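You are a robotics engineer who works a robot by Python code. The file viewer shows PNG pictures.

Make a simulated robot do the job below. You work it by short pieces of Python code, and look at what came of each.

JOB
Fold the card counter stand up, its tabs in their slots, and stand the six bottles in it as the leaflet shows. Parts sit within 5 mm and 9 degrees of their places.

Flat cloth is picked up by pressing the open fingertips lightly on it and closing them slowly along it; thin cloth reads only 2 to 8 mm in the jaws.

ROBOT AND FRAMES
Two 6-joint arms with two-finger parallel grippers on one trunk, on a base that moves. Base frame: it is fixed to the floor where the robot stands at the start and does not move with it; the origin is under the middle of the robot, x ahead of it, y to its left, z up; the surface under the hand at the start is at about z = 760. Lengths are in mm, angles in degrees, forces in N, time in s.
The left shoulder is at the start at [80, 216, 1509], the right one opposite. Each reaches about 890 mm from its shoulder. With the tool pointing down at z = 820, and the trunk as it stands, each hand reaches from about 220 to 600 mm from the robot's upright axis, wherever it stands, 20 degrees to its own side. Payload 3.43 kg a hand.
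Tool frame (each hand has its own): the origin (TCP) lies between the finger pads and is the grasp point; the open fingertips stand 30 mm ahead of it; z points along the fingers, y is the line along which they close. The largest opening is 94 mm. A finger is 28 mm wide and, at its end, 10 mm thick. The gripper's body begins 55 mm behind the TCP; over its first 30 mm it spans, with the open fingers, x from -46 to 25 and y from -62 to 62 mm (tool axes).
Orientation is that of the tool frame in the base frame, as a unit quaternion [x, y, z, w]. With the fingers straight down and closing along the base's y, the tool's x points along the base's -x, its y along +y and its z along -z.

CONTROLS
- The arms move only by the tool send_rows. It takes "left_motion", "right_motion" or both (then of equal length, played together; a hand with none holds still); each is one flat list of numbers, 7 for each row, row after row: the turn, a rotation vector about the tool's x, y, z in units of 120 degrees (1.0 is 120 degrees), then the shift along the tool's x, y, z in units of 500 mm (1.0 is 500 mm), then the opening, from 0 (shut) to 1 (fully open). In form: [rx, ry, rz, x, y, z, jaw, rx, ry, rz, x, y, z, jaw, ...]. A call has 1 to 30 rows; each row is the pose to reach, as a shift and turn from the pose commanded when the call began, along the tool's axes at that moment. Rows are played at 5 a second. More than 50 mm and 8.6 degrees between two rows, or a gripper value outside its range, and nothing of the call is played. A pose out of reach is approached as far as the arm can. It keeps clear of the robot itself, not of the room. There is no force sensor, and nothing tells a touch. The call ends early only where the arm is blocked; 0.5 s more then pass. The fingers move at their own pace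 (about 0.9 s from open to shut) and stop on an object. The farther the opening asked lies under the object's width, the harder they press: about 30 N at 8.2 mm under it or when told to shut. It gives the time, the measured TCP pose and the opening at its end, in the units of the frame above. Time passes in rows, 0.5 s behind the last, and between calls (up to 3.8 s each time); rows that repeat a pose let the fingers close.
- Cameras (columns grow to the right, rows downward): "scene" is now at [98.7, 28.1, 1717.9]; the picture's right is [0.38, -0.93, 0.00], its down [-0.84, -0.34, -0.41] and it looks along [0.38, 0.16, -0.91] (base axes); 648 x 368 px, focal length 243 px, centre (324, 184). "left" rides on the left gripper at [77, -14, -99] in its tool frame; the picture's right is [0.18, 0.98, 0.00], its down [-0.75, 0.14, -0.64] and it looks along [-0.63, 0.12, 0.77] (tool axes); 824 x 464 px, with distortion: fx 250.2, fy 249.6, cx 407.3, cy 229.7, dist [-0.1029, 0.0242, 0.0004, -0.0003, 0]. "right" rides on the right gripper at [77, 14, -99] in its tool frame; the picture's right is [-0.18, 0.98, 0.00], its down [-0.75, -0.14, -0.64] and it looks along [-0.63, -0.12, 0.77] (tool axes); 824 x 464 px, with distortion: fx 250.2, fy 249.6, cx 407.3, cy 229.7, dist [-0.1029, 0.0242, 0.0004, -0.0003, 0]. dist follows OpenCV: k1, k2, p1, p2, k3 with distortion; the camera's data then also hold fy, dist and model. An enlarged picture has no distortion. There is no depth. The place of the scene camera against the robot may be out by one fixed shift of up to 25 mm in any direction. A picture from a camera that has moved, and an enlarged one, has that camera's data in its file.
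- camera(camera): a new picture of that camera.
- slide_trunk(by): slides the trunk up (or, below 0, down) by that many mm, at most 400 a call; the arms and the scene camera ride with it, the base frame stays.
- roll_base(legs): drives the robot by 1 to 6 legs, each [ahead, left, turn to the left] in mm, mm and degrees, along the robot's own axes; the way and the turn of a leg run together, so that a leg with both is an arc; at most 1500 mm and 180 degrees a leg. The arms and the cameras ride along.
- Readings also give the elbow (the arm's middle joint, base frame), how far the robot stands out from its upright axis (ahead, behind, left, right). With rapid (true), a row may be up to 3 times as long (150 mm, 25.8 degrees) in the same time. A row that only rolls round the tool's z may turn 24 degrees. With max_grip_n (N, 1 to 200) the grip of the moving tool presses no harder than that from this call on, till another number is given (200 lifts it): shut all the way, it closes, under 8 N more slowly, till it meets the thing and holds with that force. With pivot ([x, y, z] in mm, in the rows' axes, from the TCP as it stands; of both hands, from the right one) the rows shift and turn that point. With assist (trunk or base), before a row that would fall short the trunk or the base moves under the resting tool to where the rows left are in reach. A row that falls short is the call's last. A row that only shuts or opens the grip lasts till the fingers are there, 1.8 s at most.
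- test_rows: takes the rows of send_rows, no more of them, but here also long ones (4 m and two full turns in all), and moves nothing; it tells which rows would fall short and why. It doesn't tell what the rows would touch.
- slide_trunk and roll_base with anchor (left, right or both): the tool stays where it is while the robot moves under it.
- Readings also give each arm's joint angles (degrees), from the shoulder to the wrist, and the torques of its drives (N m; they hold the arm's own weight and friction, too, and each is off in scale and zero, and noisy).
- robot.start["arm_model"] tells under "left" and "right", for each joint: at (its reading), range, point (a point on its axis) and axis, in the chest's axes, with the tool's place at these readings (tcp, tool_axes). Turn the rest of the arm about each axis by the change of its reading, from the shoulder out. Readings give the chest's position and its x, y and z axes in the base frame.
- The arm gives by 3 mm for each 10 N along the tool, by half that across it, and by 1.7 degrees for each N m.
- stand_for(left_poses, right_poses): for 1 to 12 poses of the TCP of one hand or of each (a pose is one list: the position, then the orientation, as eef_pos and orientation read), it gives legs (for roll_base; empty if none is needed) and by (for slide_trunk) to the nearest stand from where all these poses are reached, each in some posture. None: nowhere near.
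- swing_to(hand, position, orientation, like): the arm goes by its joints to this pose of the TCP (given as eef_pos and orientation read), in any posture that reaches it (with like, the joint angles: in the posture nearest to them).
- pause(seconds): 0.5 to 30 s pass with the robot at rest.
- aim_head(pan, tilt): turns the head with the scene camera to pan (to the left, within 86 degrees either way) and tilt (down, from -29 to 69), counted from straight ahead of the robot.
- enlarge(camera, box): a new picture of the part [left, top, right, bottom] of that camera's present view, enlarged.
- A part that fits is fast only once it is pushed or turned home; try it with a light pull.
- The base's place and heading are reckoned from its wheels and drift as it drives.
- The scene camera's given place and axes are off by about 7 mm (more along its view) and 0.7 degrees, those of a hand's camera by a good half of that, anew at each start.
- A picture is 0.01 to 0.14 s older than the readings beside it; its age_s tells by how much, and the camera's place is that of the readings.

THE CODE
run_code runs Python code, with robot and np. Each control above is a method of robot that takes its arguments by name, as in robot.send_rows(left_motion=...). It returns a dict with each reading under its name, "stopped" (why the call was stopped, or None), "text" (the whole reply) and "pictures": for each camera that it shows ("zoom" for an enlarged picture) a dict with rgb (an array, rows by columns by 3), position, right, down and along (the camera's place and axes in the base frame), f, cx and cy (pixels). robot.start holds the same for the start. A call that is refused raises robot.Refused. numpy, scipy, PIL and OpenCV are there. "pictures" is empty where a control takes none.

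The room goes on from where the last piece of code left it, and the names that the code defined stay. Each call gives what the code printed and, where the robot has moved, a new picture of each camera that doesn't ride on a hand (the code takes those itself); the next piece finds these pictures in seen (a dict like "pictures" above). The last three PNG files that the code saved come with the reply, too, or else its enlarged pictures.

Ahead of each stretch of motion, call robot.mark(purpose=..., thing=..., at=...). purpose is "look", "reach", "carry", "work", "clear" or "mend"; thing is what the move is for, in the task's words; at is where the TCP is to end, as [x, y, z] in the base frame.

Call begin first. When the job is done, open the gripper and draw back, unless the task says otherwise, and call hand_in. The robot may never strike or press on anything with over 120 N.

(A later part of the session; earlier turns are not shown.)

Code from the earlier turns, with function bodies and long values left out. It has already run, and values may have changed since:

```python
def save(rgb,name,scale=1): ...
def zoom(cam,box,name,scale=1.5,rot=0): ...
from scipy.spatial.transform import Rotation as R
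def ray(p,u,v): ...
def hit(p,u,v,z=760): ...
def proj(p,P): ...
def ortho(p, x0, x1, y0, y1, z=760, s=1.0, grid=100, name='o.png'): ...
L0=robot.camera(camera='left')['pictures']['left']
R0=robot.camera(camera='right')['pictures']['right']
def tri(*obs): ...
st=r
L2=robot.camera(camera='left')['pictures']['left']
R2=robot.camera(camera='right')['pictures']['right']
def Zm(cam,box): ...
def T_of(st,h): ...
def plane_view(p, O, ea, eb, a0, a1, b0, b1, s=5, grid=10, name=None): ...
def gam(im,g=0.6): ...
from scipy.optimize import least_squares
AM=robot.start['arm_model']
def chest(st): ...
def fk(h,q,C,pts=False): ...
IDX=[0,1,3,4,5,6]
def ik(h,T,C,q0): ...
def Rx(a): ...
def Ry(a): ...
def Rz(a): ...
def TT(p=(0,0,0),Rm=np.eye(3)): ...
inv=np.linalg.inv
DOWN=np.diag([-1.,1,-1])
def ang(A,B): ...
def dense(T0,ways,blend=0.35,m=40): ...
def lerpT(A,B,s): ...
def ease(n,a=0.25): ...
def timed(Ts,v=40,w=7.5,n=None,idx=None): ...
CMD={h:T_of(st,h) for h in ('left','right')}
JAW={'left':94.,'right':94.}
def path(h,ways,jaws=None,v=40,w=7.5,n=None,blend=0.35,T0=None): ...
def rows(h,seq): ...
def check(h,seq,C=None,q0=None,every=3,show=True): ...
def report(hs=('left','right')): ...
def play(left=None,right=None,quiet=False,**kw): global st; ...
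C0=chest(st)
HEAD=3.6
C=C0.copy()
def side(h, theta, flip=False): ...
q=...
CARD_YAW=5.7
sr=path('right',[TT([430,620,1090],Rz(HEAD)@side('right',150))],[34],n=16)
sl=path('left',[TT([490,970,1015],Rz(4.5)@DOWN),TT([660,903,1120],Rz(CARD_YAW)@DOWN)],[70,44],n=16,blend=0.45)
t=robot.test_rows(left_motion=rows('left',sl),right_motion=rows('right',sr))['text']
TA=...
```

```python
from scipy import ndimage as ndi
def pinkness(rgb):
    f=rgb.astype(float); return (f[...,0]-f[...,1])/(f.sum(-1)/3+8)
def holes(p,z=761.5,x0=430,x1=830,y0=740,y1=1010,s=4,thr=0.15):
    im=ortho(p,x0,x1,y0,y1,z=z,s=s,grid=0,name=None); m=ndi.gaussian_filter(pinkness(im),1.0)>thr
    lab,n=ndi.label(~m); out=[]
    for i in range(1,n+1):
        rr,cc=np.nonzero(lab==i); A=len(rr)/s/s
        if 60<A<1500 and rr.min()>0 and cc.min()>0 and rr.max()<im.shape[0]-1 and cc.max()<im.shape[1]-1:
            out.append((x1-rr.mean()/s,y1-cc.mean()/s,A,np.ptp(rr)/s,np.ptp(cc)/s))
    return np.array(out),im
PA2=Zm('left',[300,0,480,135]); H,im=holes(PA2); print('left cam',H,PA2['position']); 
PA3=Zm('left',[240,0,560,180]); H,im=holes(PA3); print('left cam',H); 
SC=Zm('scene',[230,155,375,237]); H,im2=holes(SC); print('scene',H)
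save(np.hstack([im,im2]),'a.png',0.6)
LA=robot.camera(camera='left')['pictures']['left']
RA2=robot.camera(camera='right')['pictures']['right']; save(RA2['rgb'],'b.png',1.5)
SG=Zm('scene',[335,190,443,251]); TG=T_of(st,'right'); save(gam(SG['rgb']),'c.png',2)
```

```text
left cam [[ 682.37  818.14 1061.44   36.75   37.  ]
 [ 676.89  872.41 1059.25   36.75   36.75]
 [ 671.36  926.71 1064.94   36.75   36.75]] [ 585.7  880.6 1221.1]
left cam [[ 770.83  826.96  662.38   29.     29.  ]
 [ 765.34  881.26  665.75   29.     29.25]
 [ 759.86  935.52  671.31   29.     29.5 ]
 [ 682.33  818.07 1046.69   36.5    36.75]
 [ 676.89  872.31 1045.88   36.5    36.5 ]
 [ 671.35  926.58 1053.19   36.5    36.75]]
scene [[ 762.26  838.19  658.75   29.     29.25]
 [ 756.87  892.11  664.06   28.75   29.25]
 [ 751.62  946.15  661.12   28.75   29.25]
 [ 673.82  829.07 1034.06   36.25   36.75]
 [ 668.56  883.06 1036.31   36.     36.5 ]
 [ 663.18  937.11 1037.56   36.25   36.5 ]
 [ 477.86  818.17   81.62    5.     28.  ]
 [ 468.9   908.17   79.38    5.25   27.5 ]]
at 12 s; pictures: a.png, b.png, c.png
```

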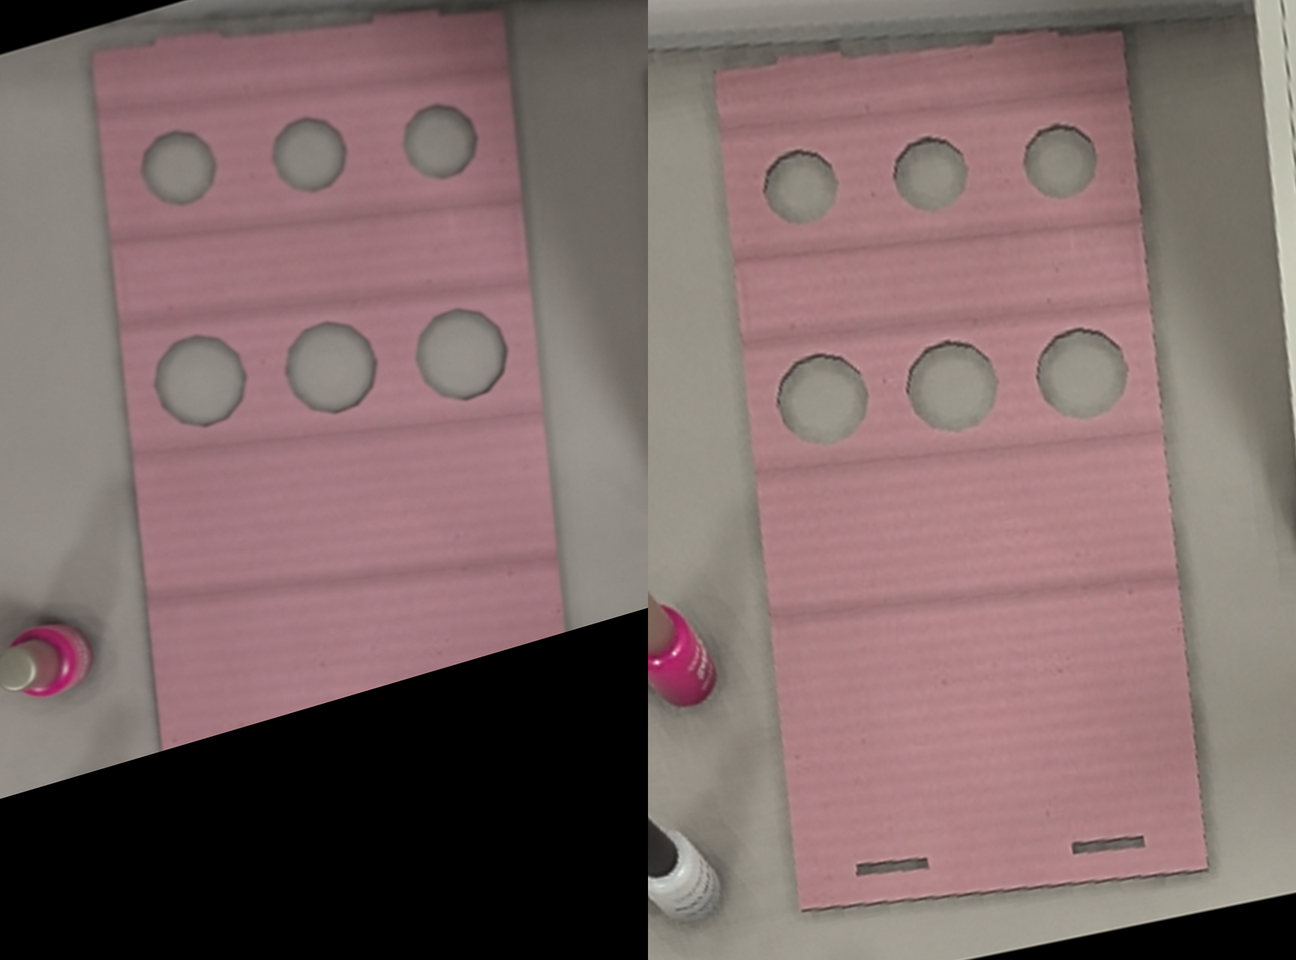

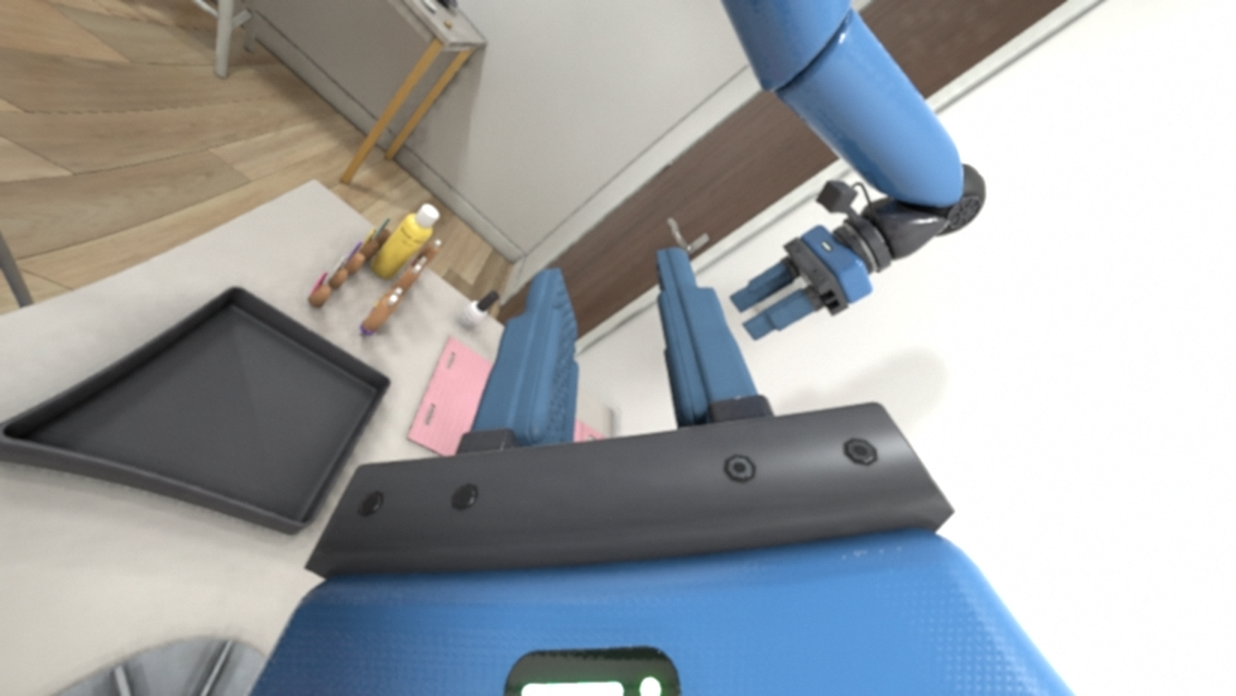

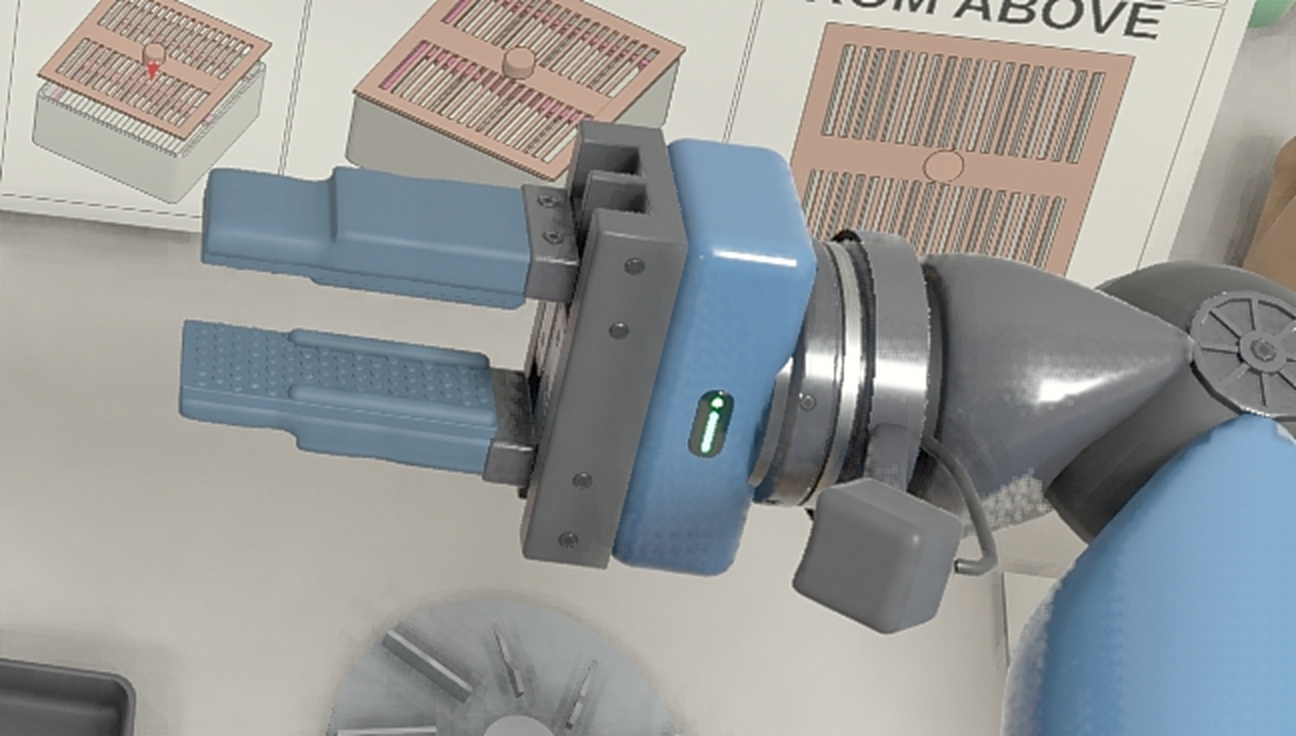

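```python
robot.mark(purpose='reach',thing='card counter stand',at=[672,902,790])
st=robot.slide_trunk(by=-260,anchor='right'); print(st['text'])
for h in ('left','right'): CMD[h]=T_of(st,h)
TB=T_of(st,'left')
LB=robot.camera(camera='left')['pictures']['left']
PB=Zm('left',[200,0,620,300]); save(np.rot90(PB['rgb'],2),'a.png',1.5)
H,im=holes(PB); print(H,PB['position'])
```

```text
clock: 16.5
left_eef_pos: [659.2, 903.5, 860.6]
left_orientation: [-0.051, 0.999, 0.0, -0.001]
left_gripper_width: 44.0
left_joint angles: [-1.0, 43.7, 0.0, 62.7, 0.0, -106.5, 3.2]
left_joint torques: [-0.37, 19.34, -0.3, 7.87, -0.09, -0.01, 0.04]
left_elbow: [343.2, 890.7, 1010.0]
right_eef_pos: [431.1, 618.9, 1090.4]
right_orientation: [0.162, 0.688, 0.677, -0.203]
right_gripper_width: 33.8
right_joint angles: [8.9, 9.3, 0.0, 124.9, 96.1, -96.2, 74.4]
right_joint torques: [1.5, 10.81, -2.57, 4.18, 0.67, 0.89, 0.15]
right_elbow: [189.8, 441.1, 897.5]
trunk travel left (down, up): [-580.0, 260.0]
robot x, y, heading: [-1.0, 657.9, 3.7]
stands out: [719.0, 335.0, 331.0, 325.0]
chest position: [3.7, 656.4, 1248.3]
chest axes: [[0.998, 0.0625, -0.0002], [-0.0625, 0.998, 0.0], [0.0002, 0.0, 1.0]]
head pan, tilt: [8.0, 58.0]
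[[ 771.7   824.99  649.62   28.75   29.  ]
 [ 760.68  934.25  671.44   29.25   29.25]
 [ 682.54  815.99 1054.     36.75   36.5 ]
 [ 671.34  925.15 1072.25   37.     37.  ]] [585.7 879.9 960.1]
at 16 s; pictures: scene, a.png
```

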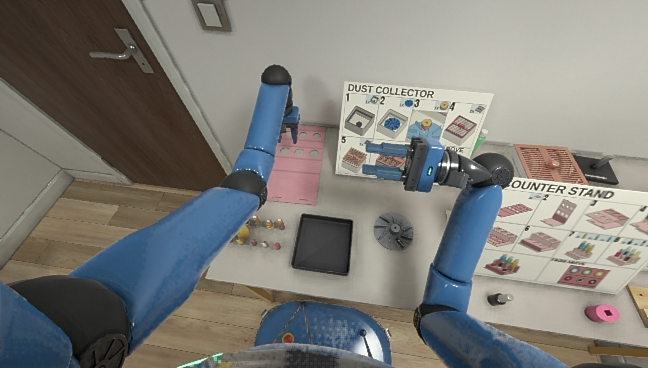

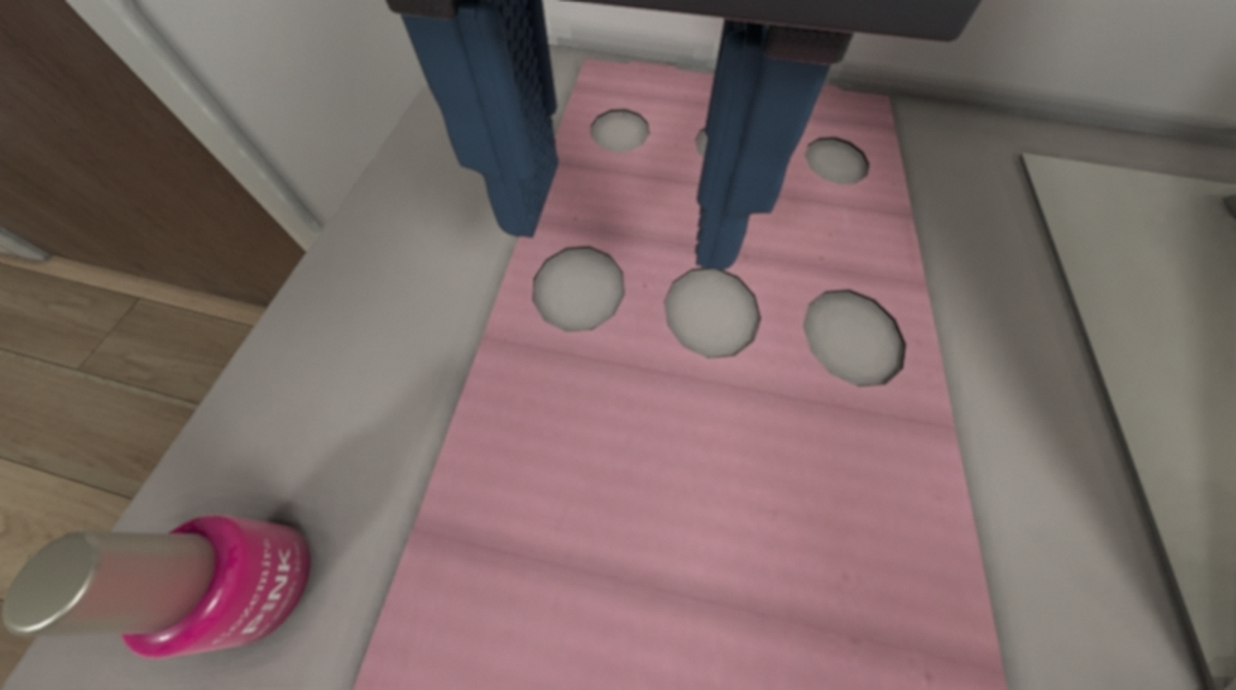

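```python
def incam(p,T):
    # camera dict expressed in frame T
    q=dict(p); Rm=T[:3,:3]; q['position']=Rm.T@(np.array(p['position'])-T[:3,3])
    for k in ('right','down','along'): q[k]=Rm.T@np.array(p[k])
    return q
def nominal(h):
    s=1 if h=='left' else -1
    r_=np.array([0.1838*s,0.9830,0]); a=np.array([-0.6305,0.1179*s,0.7672]); r_/=np.linalg.norm(r_); a-=r_*(a@r_); a/=np.linalg.norm(a)
    return dict(position=np.array([77.,-14*s,-99]),right=r_,along=a,down=np.cross(a,r_))
for p,T in ((LA,TA),(LB,TB),(L0,T_of(robot.start,'left')),(R0,T_of(robot.start,'right')),(RA2,TG)):
    q=incam(p,T); print(q['position'],(q['right']*1000),(q['along']*1000))
ims=[]
FL44=Zm('left',[330,135,470,214]); FR34=Zm('right',[335,140,475,219])
for h,p in (('left',FL44),('left',L2),('right',FR34),('right',R2)):
    q=dict(p); q.update(nominal(h))
    ims.append(gam(plane_view(q,[0,0,30],[0,-1,0],[-1,0,0],-70,70,-25,20,s=9,grid=5)))
save(np.vstack(ims[:2]),'a.png'); save(np.vstack(ims[2:]),'b.png')
```

```text
[ 76.66 -14.38 -98.75] [183.65 983.01  -0.03] [-630.71  117.86  767.05]
[ 75.72 -15.98 -99.35] [184.98 982.75  -0.23] [-630.83  118.96  766.75]
[ 76.8  -14.8  -98.94] [185.4  982.7   -0.38] [-630.24  119.17  767.27]
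[ 77.5   13.4  -98.85] [-183.7   983.     -0.67] [-631.83 -117.6   766.14]
[ 77.61  13.57 -97.75] [-183.74  983.     -0.55] [-632.24 -117.83  765.74]
at 16 s; pictures: a.png, b.png
```

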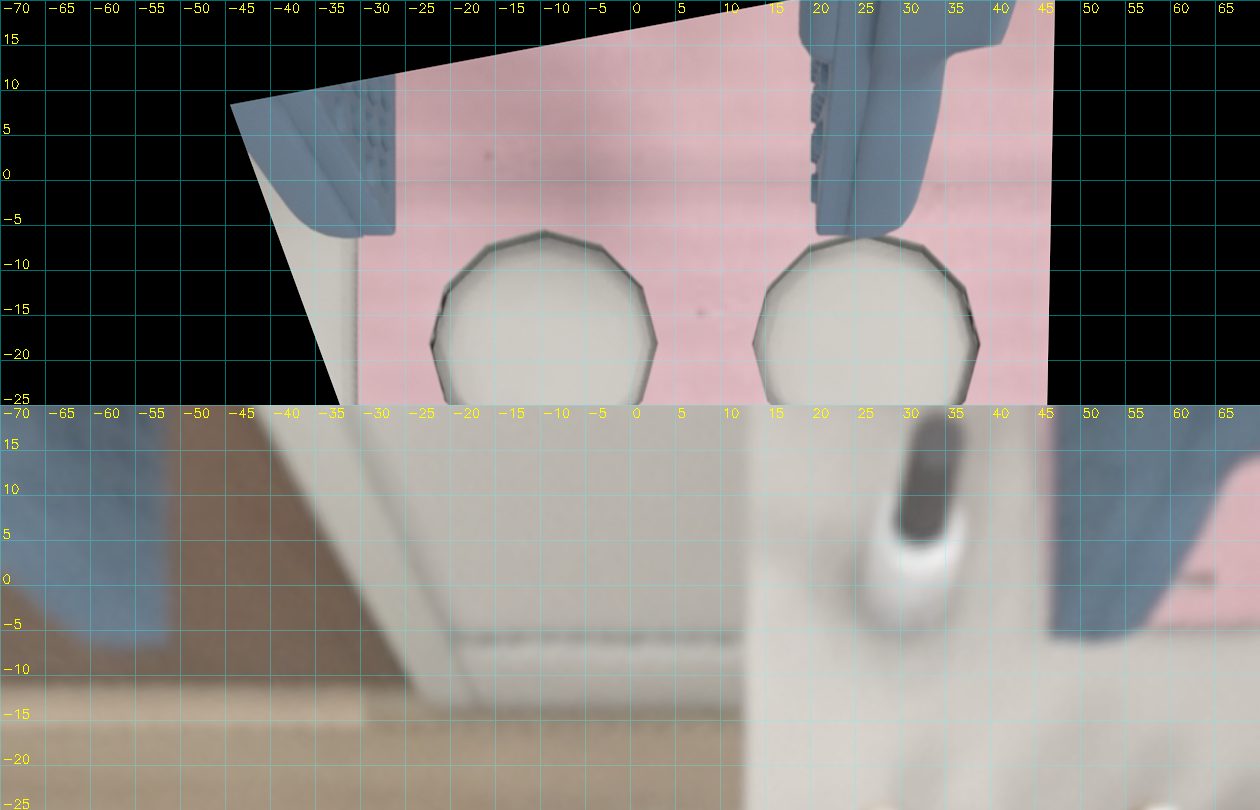

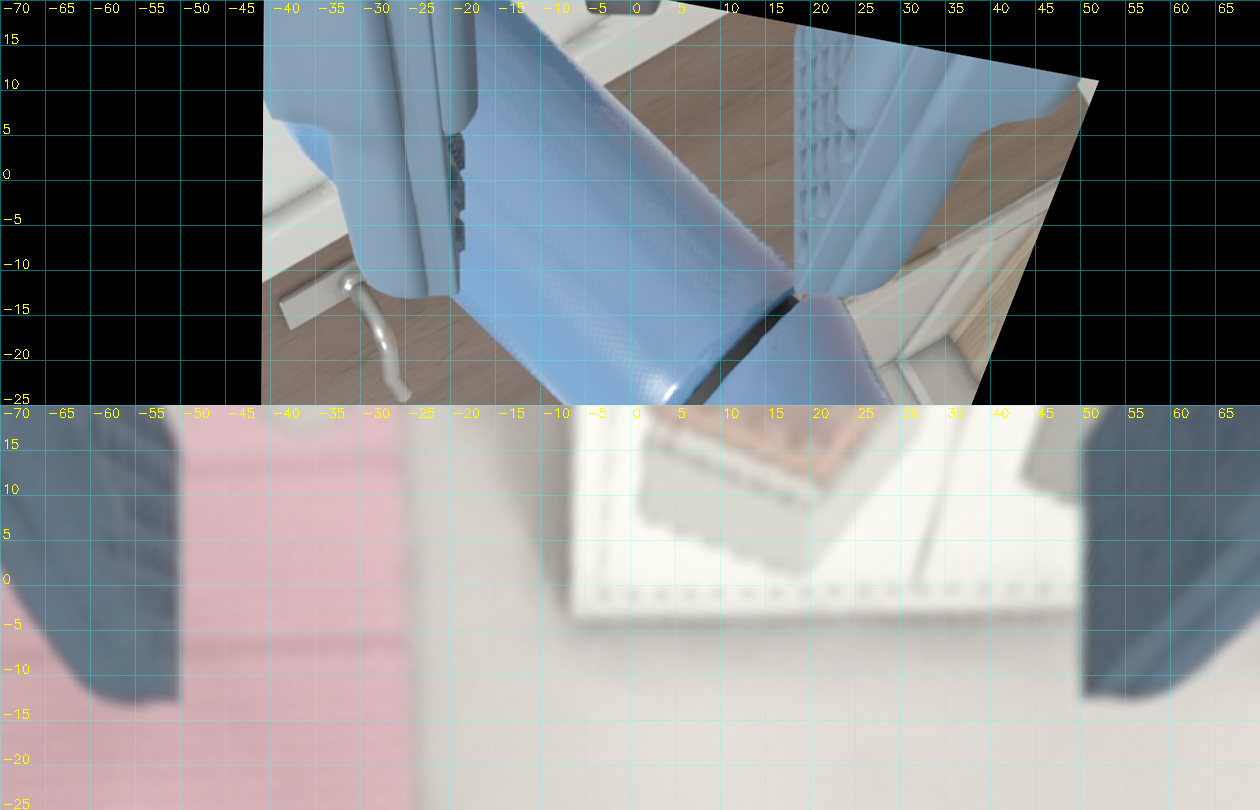

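```python
CAL={'left':nominal('left'),'right':nominal('right')}
CAL['left']['position']=np.array([82.7,-16.2,-96.5]); CAL['right']['position']=np.array([75.5,13.1,-95.0])
def cal(p,h,T=np.eye(4)):
    q=dict(p); c=CAL[h]; q['position']=T[:3,:3]@c['position']+T[:3,3]
    for k in ('right','down','along'): q[k]=T[:3,:3]@c[k]
    return q
for zz in (760,761.5,763):
    Ha,_=holes(cal(PA3,'left',TA),z=zz); Hb,_=holes(cal(PB,'left',TB),z=zz); print(zz,Ha[[3,5],:2].ravel(),np.linalg.norm(Ha[3,:2]-Ha[5,:2]),Hb[2:,:2].ravel(),np.linalg.norm(Hb[2,:2]-Hb[3,:2]))
Hb,_=holes(cal(PB,'left',TB),z=761.0)
mid=Hb[3,:2]*0.75+Hb[2,:2]*0.25; d=Hb[3,:2]-Hb[2,:2]; CARD_YAW=np.degrees(np.arctan2(-d[0],d[1])); print(mid,CARD_YAW)
robot.mark(purpose='reach',thing='card counter stand',at=[mid[0],mid[1],790])
play(path('left',[TT([mid[0],mid[1],802],Rz(CARD_YAW)@DOWN)],[42],n=5))
TC=T_of(st,'left'); PC=Zm('left',[250,60,570,280]); save(np.rot90(PC['rgb'],2),'a.png',1.5)
q=cal(PC,'left'); plane_view(q,[0,0,TC[2,3]-761],[0,-1,0],[-1,0,0],-70,115,-60,40,s=7,grid=10,name='b.png');
```

```text
760 [676.27 815.72 665.28 924.04] 108.87993030825393 [674.76 815.29 663.76 923.73] 109.00114936210058
761.5 [675.95 815.92 665.   923.9 ] 108.53769438560148 [674.02 815.77 663.12 923.39] 108.16983841056683
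763 [675.63 816.12 664.72 923.75] 108.17921848675685 [673.29 816.26 662.47 923.04] 107.32649287837489
[666.06 896.53] 5.793790950928557
clock 18.0 rows 5
left at [665.4 895.1 801.2] off [-0.66 -1.43 -0.8 ] rot off [ 0.23 -0.1   0.17] jaw 41.8 q [-1.8, 43.5, 0.0, 52.5, -0.1, -95.9, 4.1]
at 18 s; pictures: scene, a.png, b.png
```

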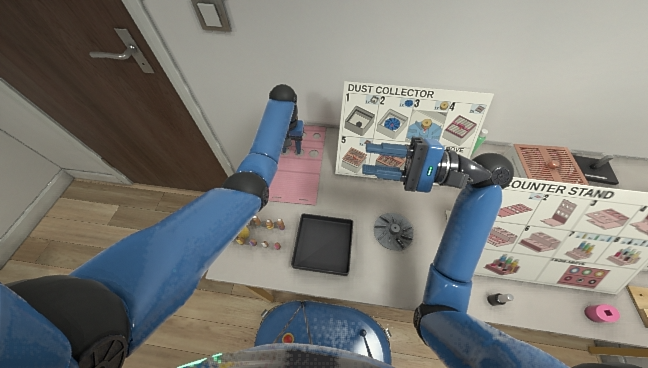

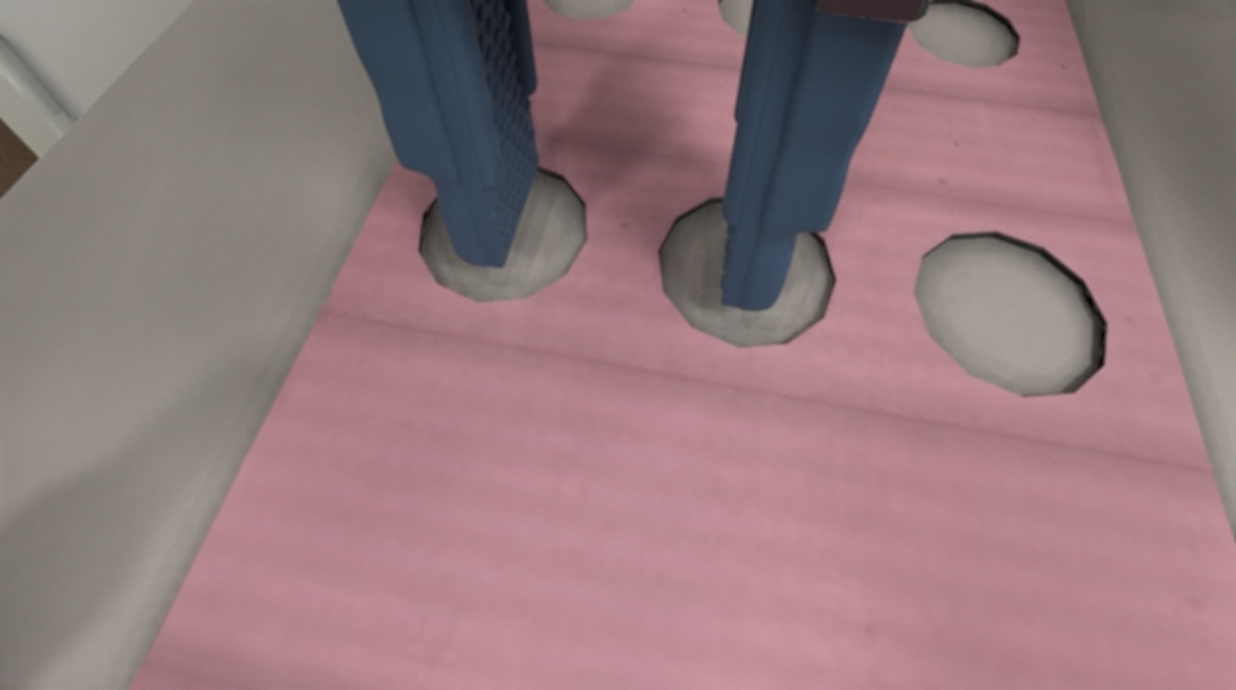

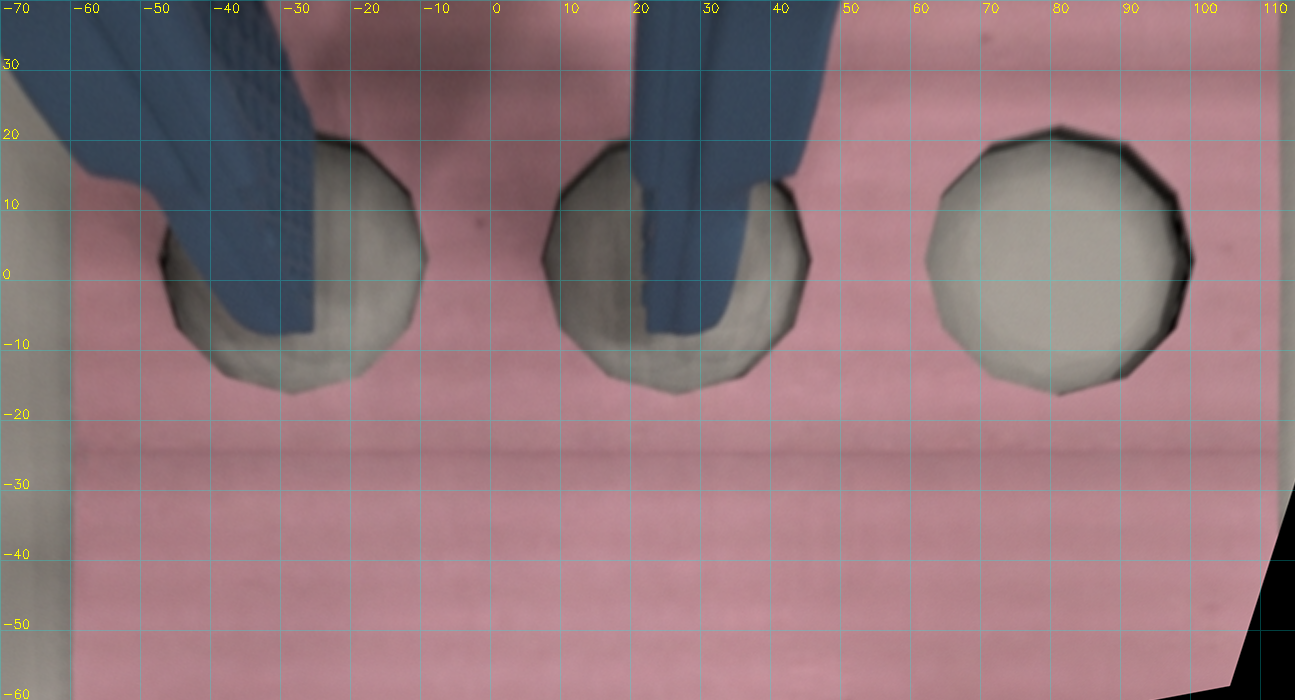

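```python
T=CMD['left']@TT([-2.8,0.8,0]); T1=T@TT([0,0,6]); T2=T@TT([0,0,11]); T3=T@TT([0,0,13])
play([(T1,42),(T2,42),(T3,42)])
print(st['left_joint torques'])
TD=T_of(st,'left'); PD=Zm('left',[290,110,500,230]); save(np.rot90(PD['rgb'],2),'a.png',1.5)
q=cal(PD,'left'); plane_view(q,[0,0,28.5],[0,-1,0],[-1,0,0],-65,65,-35,30,s=10,grid=10,name='b.png');
```

```text
clock 18.9 rows 3
left at [670.1 896.3 790.3] off [ 1.34 -1.31  1.3 ] rot off [ 0.23 -0.1   0.17] jaw 41.8 q [-1.7, 44.6, 0.0, 48.2, -0.1, -92.7, 4.0]
[-0.37, 19.28, -0.27, 7.73, -0.05, -0.17, 0.05]
at 19 s; pictures: scene, a.png, b.png
```

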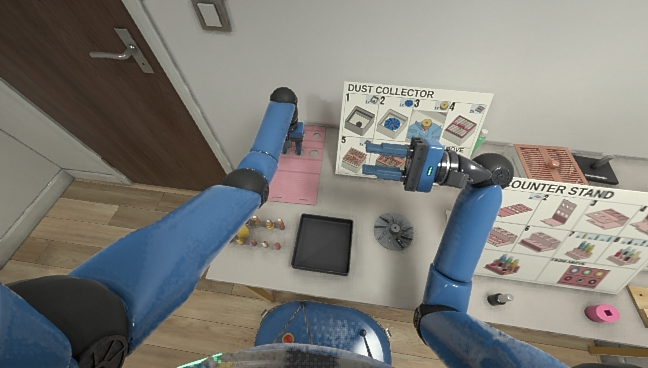

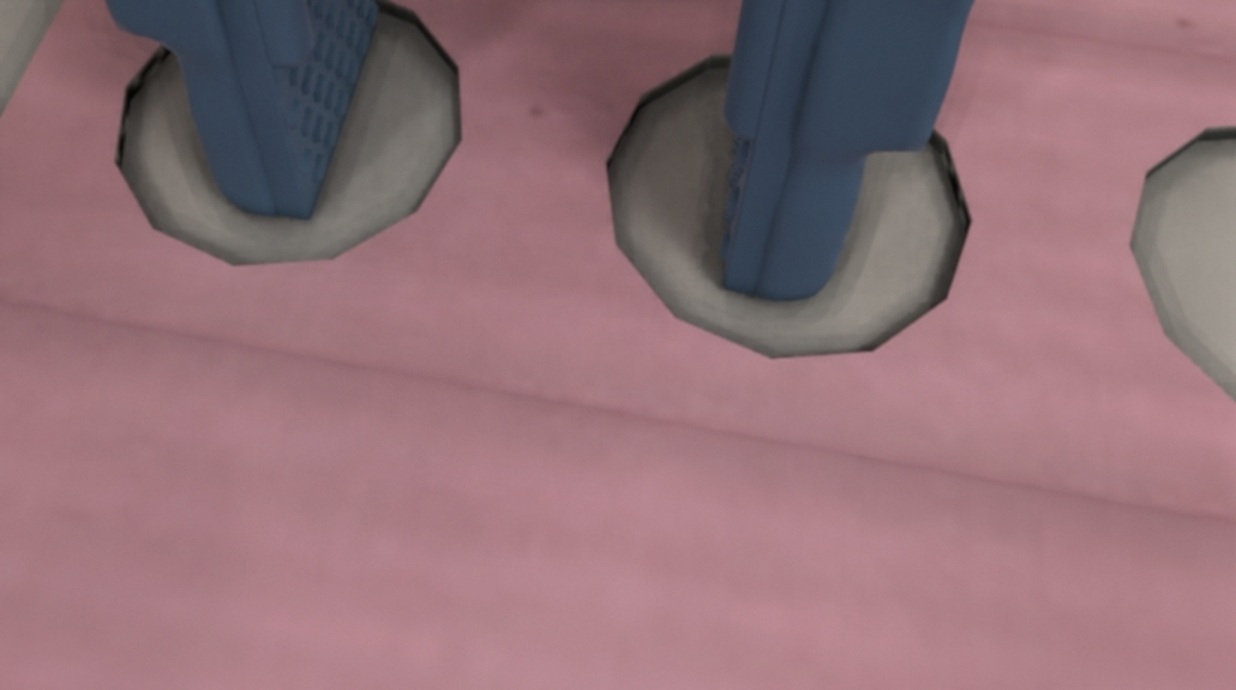

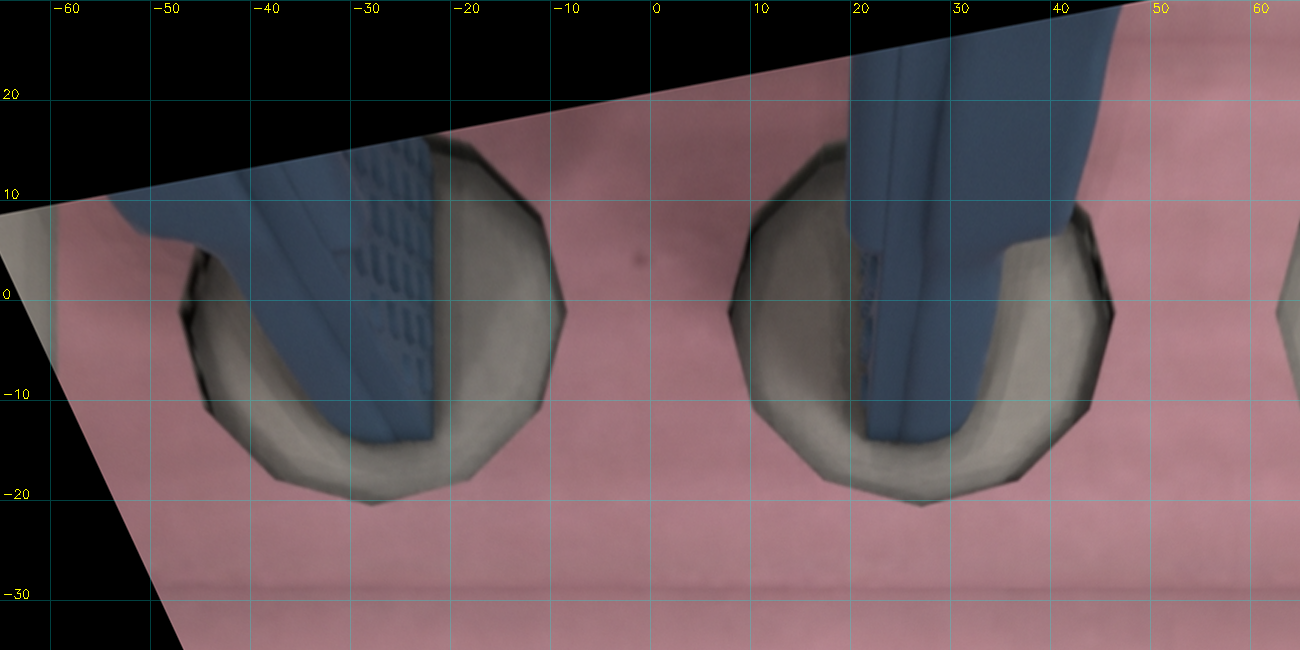

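```python
robot.mark(purpose='work',thing='card counter stand',at=[669,897,790])
T=CMD['left']@TT([0.3,0.2,1.3])
play([(T,41),(T,0),(T,0),(T,0)],max_grip_n=8)
print(st['left_joint torques'])
TE=T_of(st,'left'); PE=Zm('left',[290,110,500,240]); save(np.rot90(PE['rgb'],2),'a.png',1.5)
q=cal(PE,'left'); plane_view(q,[0,0,27.3],[0,-1,0],[-1,0,0],-65,65,-35,30,s=10,grid=10,name='b.png');
```

```text
clock 20.8 rows 4
left at [668.9 898.3 789.8] off [0.46 0.52 2.1 ] rot off [ 0.01 -0.11 -0.18] jaw 28.5 q [-1.5, 44.8, 0.0, 47.9, 0.0, -92.6, 3.6]
[-0.54, 16.86, -0.28, 5.74, 0.0, -0.2, 0.03]
at 21 s; pictures: scene, a.png, b.png
```

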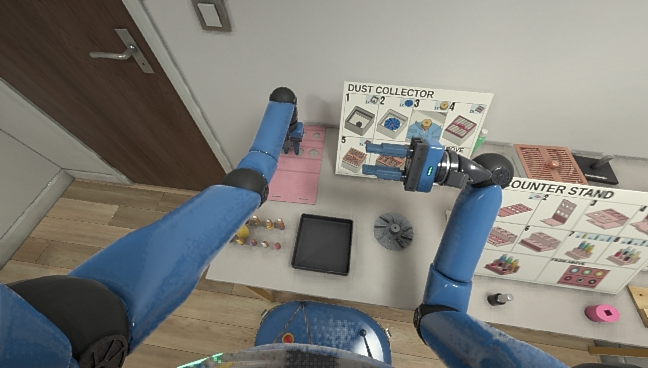

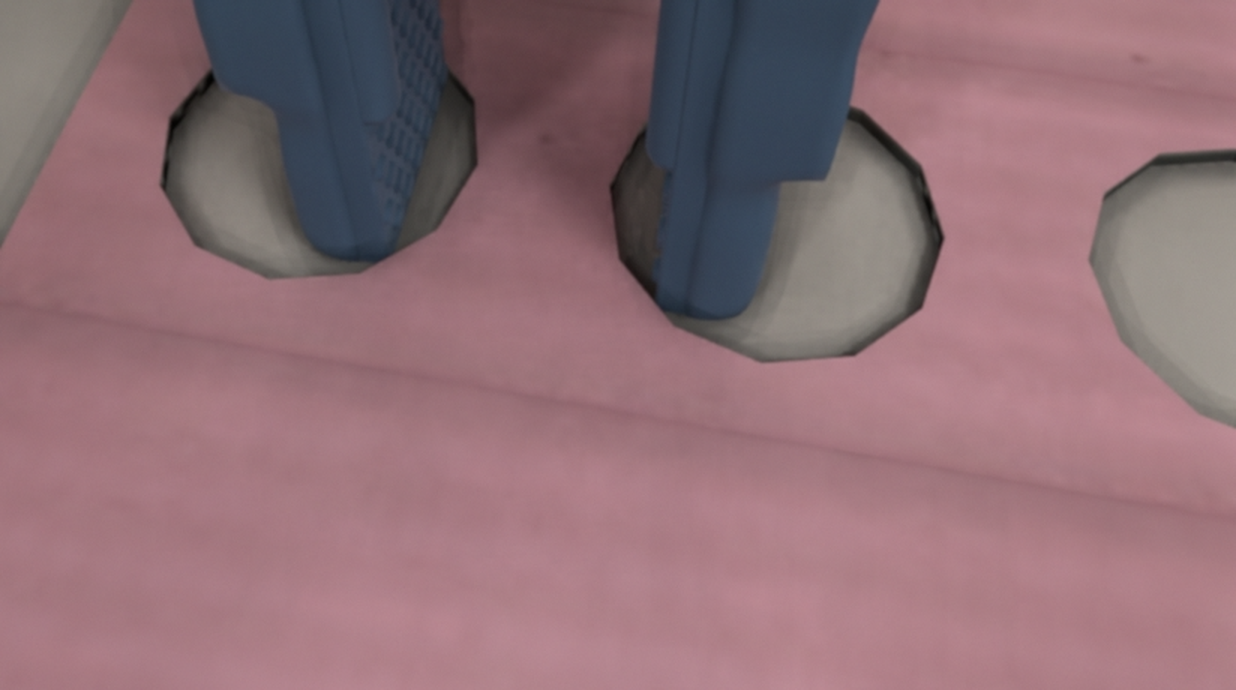

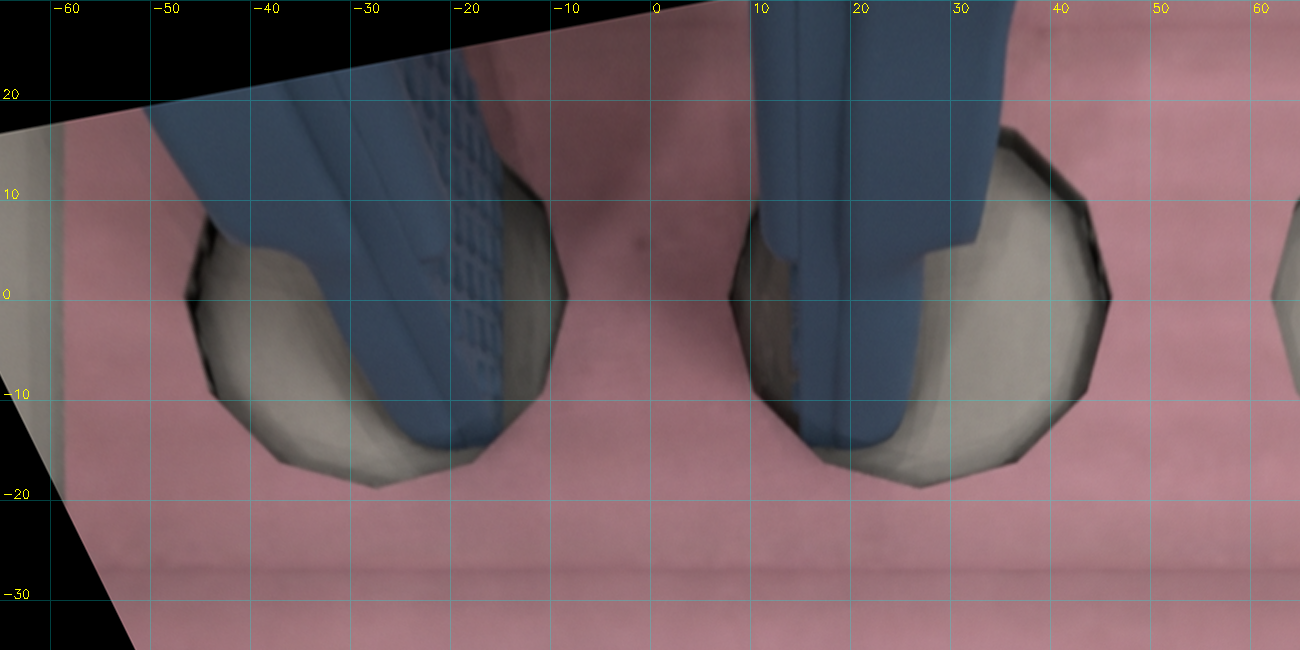

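```python
robot.mark(purpose='carry',thing='card counter stand',at=[660,896,830])
T=CMD['left'].copy()
play(path('left',[T@TT([1,0,-10]),T@TT([8,0,-42])],n=6))
TF=T_of(st,'left'); PF=Zm('left',[200,0,620,300]); save(np.rot90(PF['rgb'],2),'a.png',1.5)
q=cal(PF,'left'); plane_view(q,[0,0,27.3],[0,-1,0],[-1,0,0],-80,130,-130,110,s=4,grid=10,name='b.png');
SF2=Zm('scene',[230,110,410,230]); save(SF2['rgb'],'c.png',2)
```

```text
clock 22.3 rows 6
left at [662.5 897.1 829.9] off [2.01 0.13 0.2 ] rot off [ 0.01 -0.11 -0.18] jaw 28.5 q [-1.6, 43.1, 0.0, 58.4, 0.0, -101.4, 3.7]
at 22 s; pictures: scene, a.png, b.png, c.png
```

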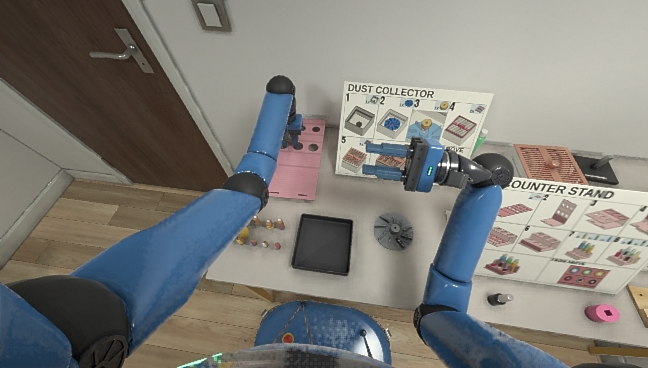

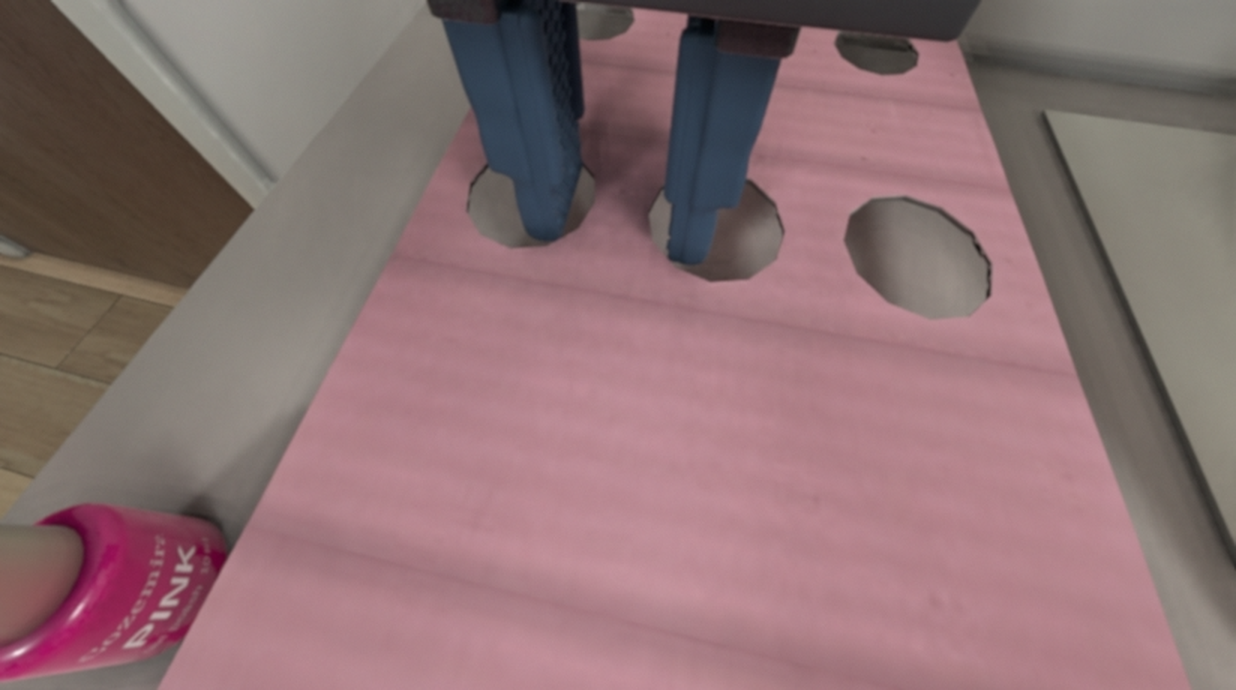

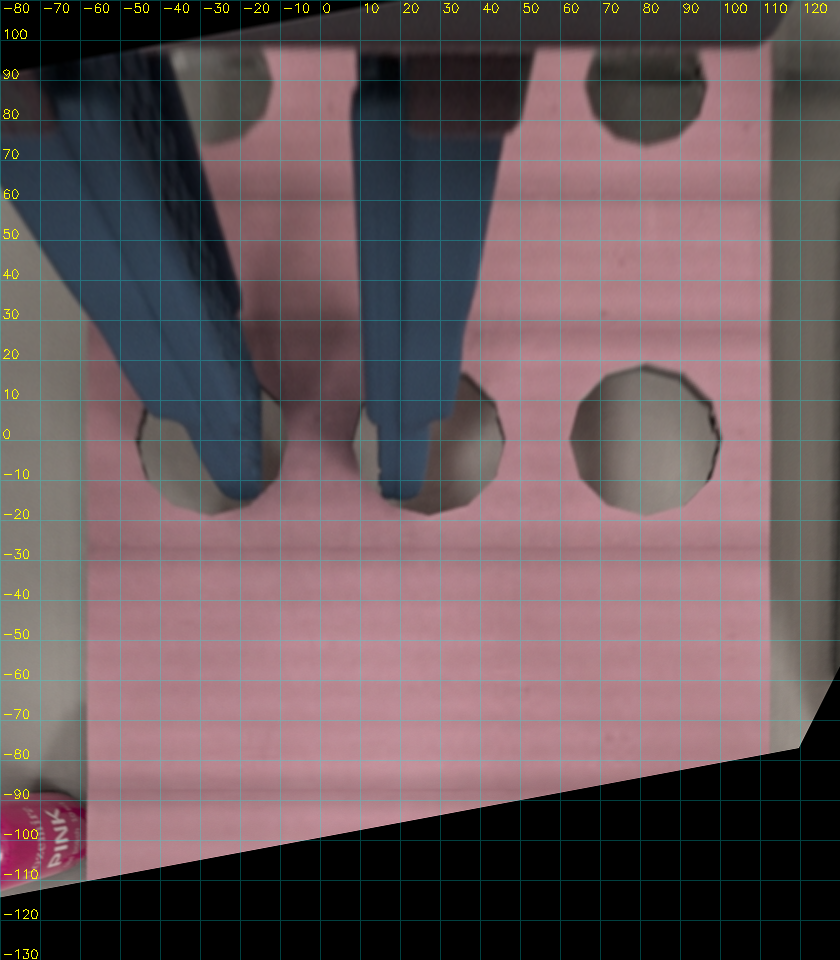

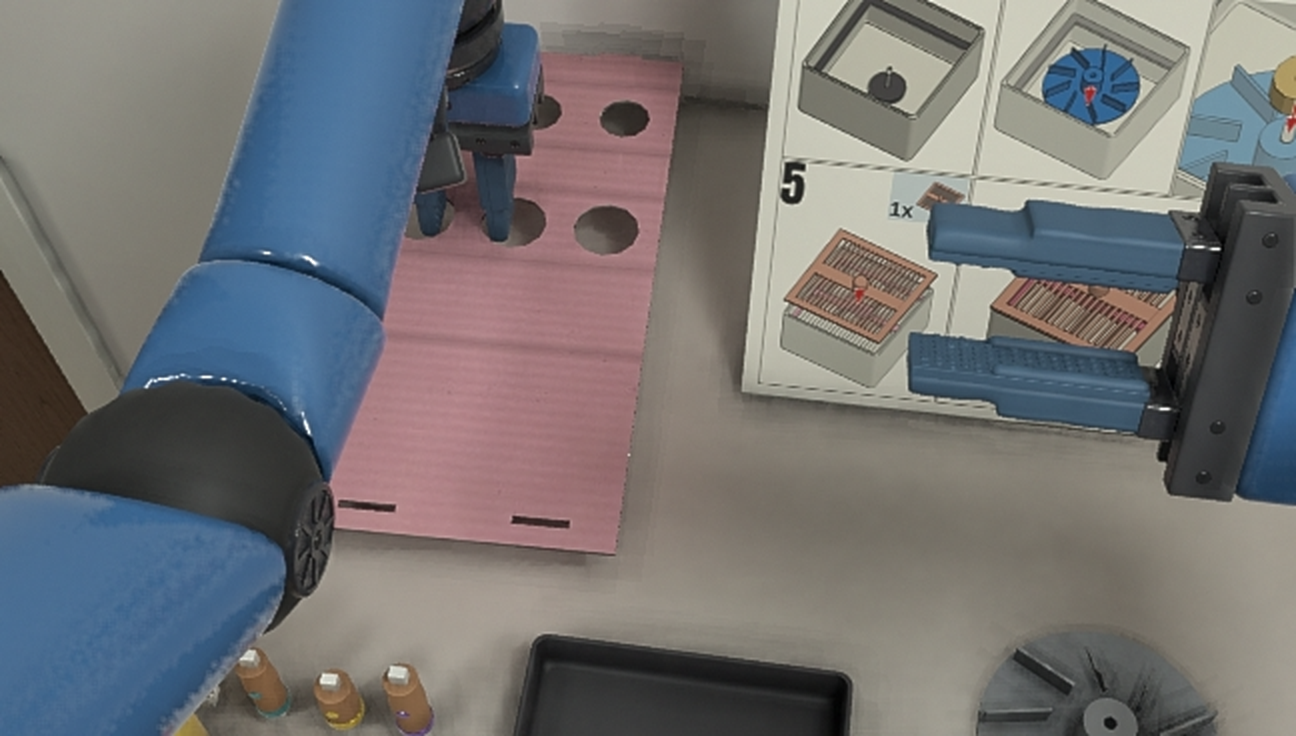

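```python
import matplotlib; 
def cardview(p,z,u0,u1,v0=-100,v1=100,s=6,grid=10):
    H,_=holes(p,z=z); big=H[(H[:,2]>900)][:,:2]; big=big[np.argsort(big[:,1])]
    c=(big[0]+big[-1])/2; ev=big[-1]-big[0]; k=np.linalg.norm(ev)/108.6; ev/=np.linalg.norm(ev); eu=np.array([ev[1],-ev[0]])
    return plane_view(p,[c[0],c[1],z],k*np.r_[eu,0],k*np.r_[ev,0],u0,u1,v0,v1,s=s,grid=grid),k
for nm,p in (('SC',SC),('PA3',PA3),('PB',PB)):
    im,k=cardview(p,761.5,-225,155,grid=0)
    g=im.astype(float).sum(-1); rowsel=np.r_[int((100-82)*6):int((100-76)*6),int((100-31)*6):int((100-23)*6),int((100+23)*6):int((100+31)*6),int((100+76)*6):int((100+82)*6)]
    pr=ndi.gaussian_filter1d(np.median(g[rowsel],0),6); us=-225+np.arange(len(pr))/6
    out=[]
    for u in (-87.5,-27,27,61.5,116):
        m=np.abs(us-u)<6; out.append(us[m][np.argmin(pr[m])])
    pk=pinkness(im)
    def cross(line,xs,thr=0.15):
        b=line>thr; i=np.nonzero(b[1:]!=b[:-1])[0]; return xs[i]+1/12
    vs=100-np.arange(im.shape[0])/6
    print(nm,k,'creases',np.array(out))
    print(' u-edges v=78',cross(pk[int(18*6):int(24*6)].mean(0),us),' v=-45',cross(pk[int(140*6):int(150*6)].mean(0),us))
    for u in (-60,-195.5,141.3):
        print(' v-edges u=',u,cross(pk[:,int((u+225-.5)*6):int((u+225+.5)*6)].mean(1),vs))
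im,k=cardview(PA3,761.5,90,155,s=7); im2,k=cardview(SC,761.5,-220,-170,s=7)
save(np.rot90(np.hstack([im2,im])),'a.png')
```

```text
Traceback (most recent call last):
  File "code21", line 2, in <module>
    import matplotlib;
    ^^^^^^^^^^^^^^^^^
ModuleNotFoundError: No module named 'matplotlib'
at 22 s; pictures: none, as the robot has not moved
```

```python
def cardview(p,z,u0,u1,v0=-100,v1=100,s=6,grid=10):
    H,_=holes(p,z=z); big=H[(H[:,2]>900)][:,:2]; big=big[np.argsort(big[:,1])]
    c=(big[0]+big[-1])/2; ev=big[-1]-big[0]; k=np.linalg.norm(ev)/108.6; ev/=np.linalg.norm(ev); eu=np.array([ev[1],-ev[0]])
    return plane_view(p,[c[0],c[1],z],k*np.r_[eu,0],k*np.r_[ev,0],u0,u1,v0,v1,s=s,grid=grid),k
for nm,p in (('SC',SC),('PA3',PA3),('PB',PB)):
    im,k=cardview(p,761.5,-225,155,grid=0)
    g=im.astype(float).sum(-1); rowsel=np.r_[int((100-82)*6):int((100-76)*6),int((100-31)*6):int((100-23)*6),int((100+23)*6):int((100+31)*6),int((100+76)*6):int((100+82)*6)]
    pr=ndi.gaussian_filter1d(np.median(g[rowsel],0),6); us=-225+np.arange(len(pr))/6
    out=[]
    for u in (-87.5,-27,27,61.5,116):
        m=np.abs(us-u)<6; out.append(us[m][np.argmin(pr[m])])
    pk=pinkness(im)
    def cross(line,xs,thr=0.15):
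        b=line>thr; i=np.nonzero(b[1:]!=b[:-1])[0]; return xs[i]+1/12
    vs=100-np.arange(im.shape[0])/6
    print(nm,k,'creases',np.array(out))
    print(' u-edges v=78',cross(pk[int(18*6):int(24*6)].mean(0),us),' v=-45',cross(pk[int(140*6):int(150*6)].mean(0),us))
    for u in (-60,-195.5,141.3):
        print(' v-edges u=',u,cross(pk[:,int((u+225-.5)*6):int((u+225+.5)*6)].mean(1),vs))
im,k=cardview(PA3,761.5,90,155,s=7); im2,k=cardview(SC,761.5,-220,-170,s=7)
save(np.rot90(np.hstack([im2,im])),'a.png')
```

```text
SC 0.9996407312282835 creases [-87.33 -27.17  27.67  61.83 116.5 ]
 u-edges v=78 [-211.08  141.75]  v=-45 [-211.08 -197.58 -194.58  -15.25   15.75   77.75  100.58  145.08]
 v-edges u= -60 [ 86.08 -85.58]
 v-edges u= -195.5 [ 85.25  58.75  30.92 -31.58 -59.75 -86.42]
 v-edges u= 141.3 [ 86.25 -84.42]
PA3 1.004249335548456 creases [-87.83 -27.67  27.17  61.17 115.67]
 u-edges v=78 [-150.08  141.08]  v=-45 [-126.75  -15.58   15.58   78.08   99.25  144.58]
 v-edges u= -60 [ 86.25 -86.08]
 v-edges u= -195.5 []
 v-edges u= 141.3 [ 80.75  78.92  78.75  78.58  76.25  75.08  74.92  74.42  73.92  70.25  67.08  24.42  24.08  23.92  23.25  20.25  20.08  19.92  19.58  19.42  18.42  16.75
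  16.25   9.42   9.25   8.92   8.75   7.75   7.08   5.58   5.25   4.92   4.58   3.42   2.58   1.58  -0.25  -0.58  -1.25  -1.42  -6.42 -20.75 -21.25 -69.08
 -69.25 -83.92]
PB 1.0105081866254924 creases [-87.67 -27.67  27.5   61.67 117.  ]
 u-edges v=78 [-122.25   20.58   31.25   31.42   31.58   34.92   35.75   40.25   43.08   44.08   44.92   49.25   49.42   49.58   50.08   53.25   55.75  142.25]  v=-45 [-98.92 -15.42  15.58  79.08  99.25 117.75]
 v-edges u= -60 [ 86.25 -86.08]
 v-edges u= -195.5 []
 v-edges u= 141.3 [ 85.42  10.25 -50.58 -86.75]
at 22 s; pictures: a.png
```

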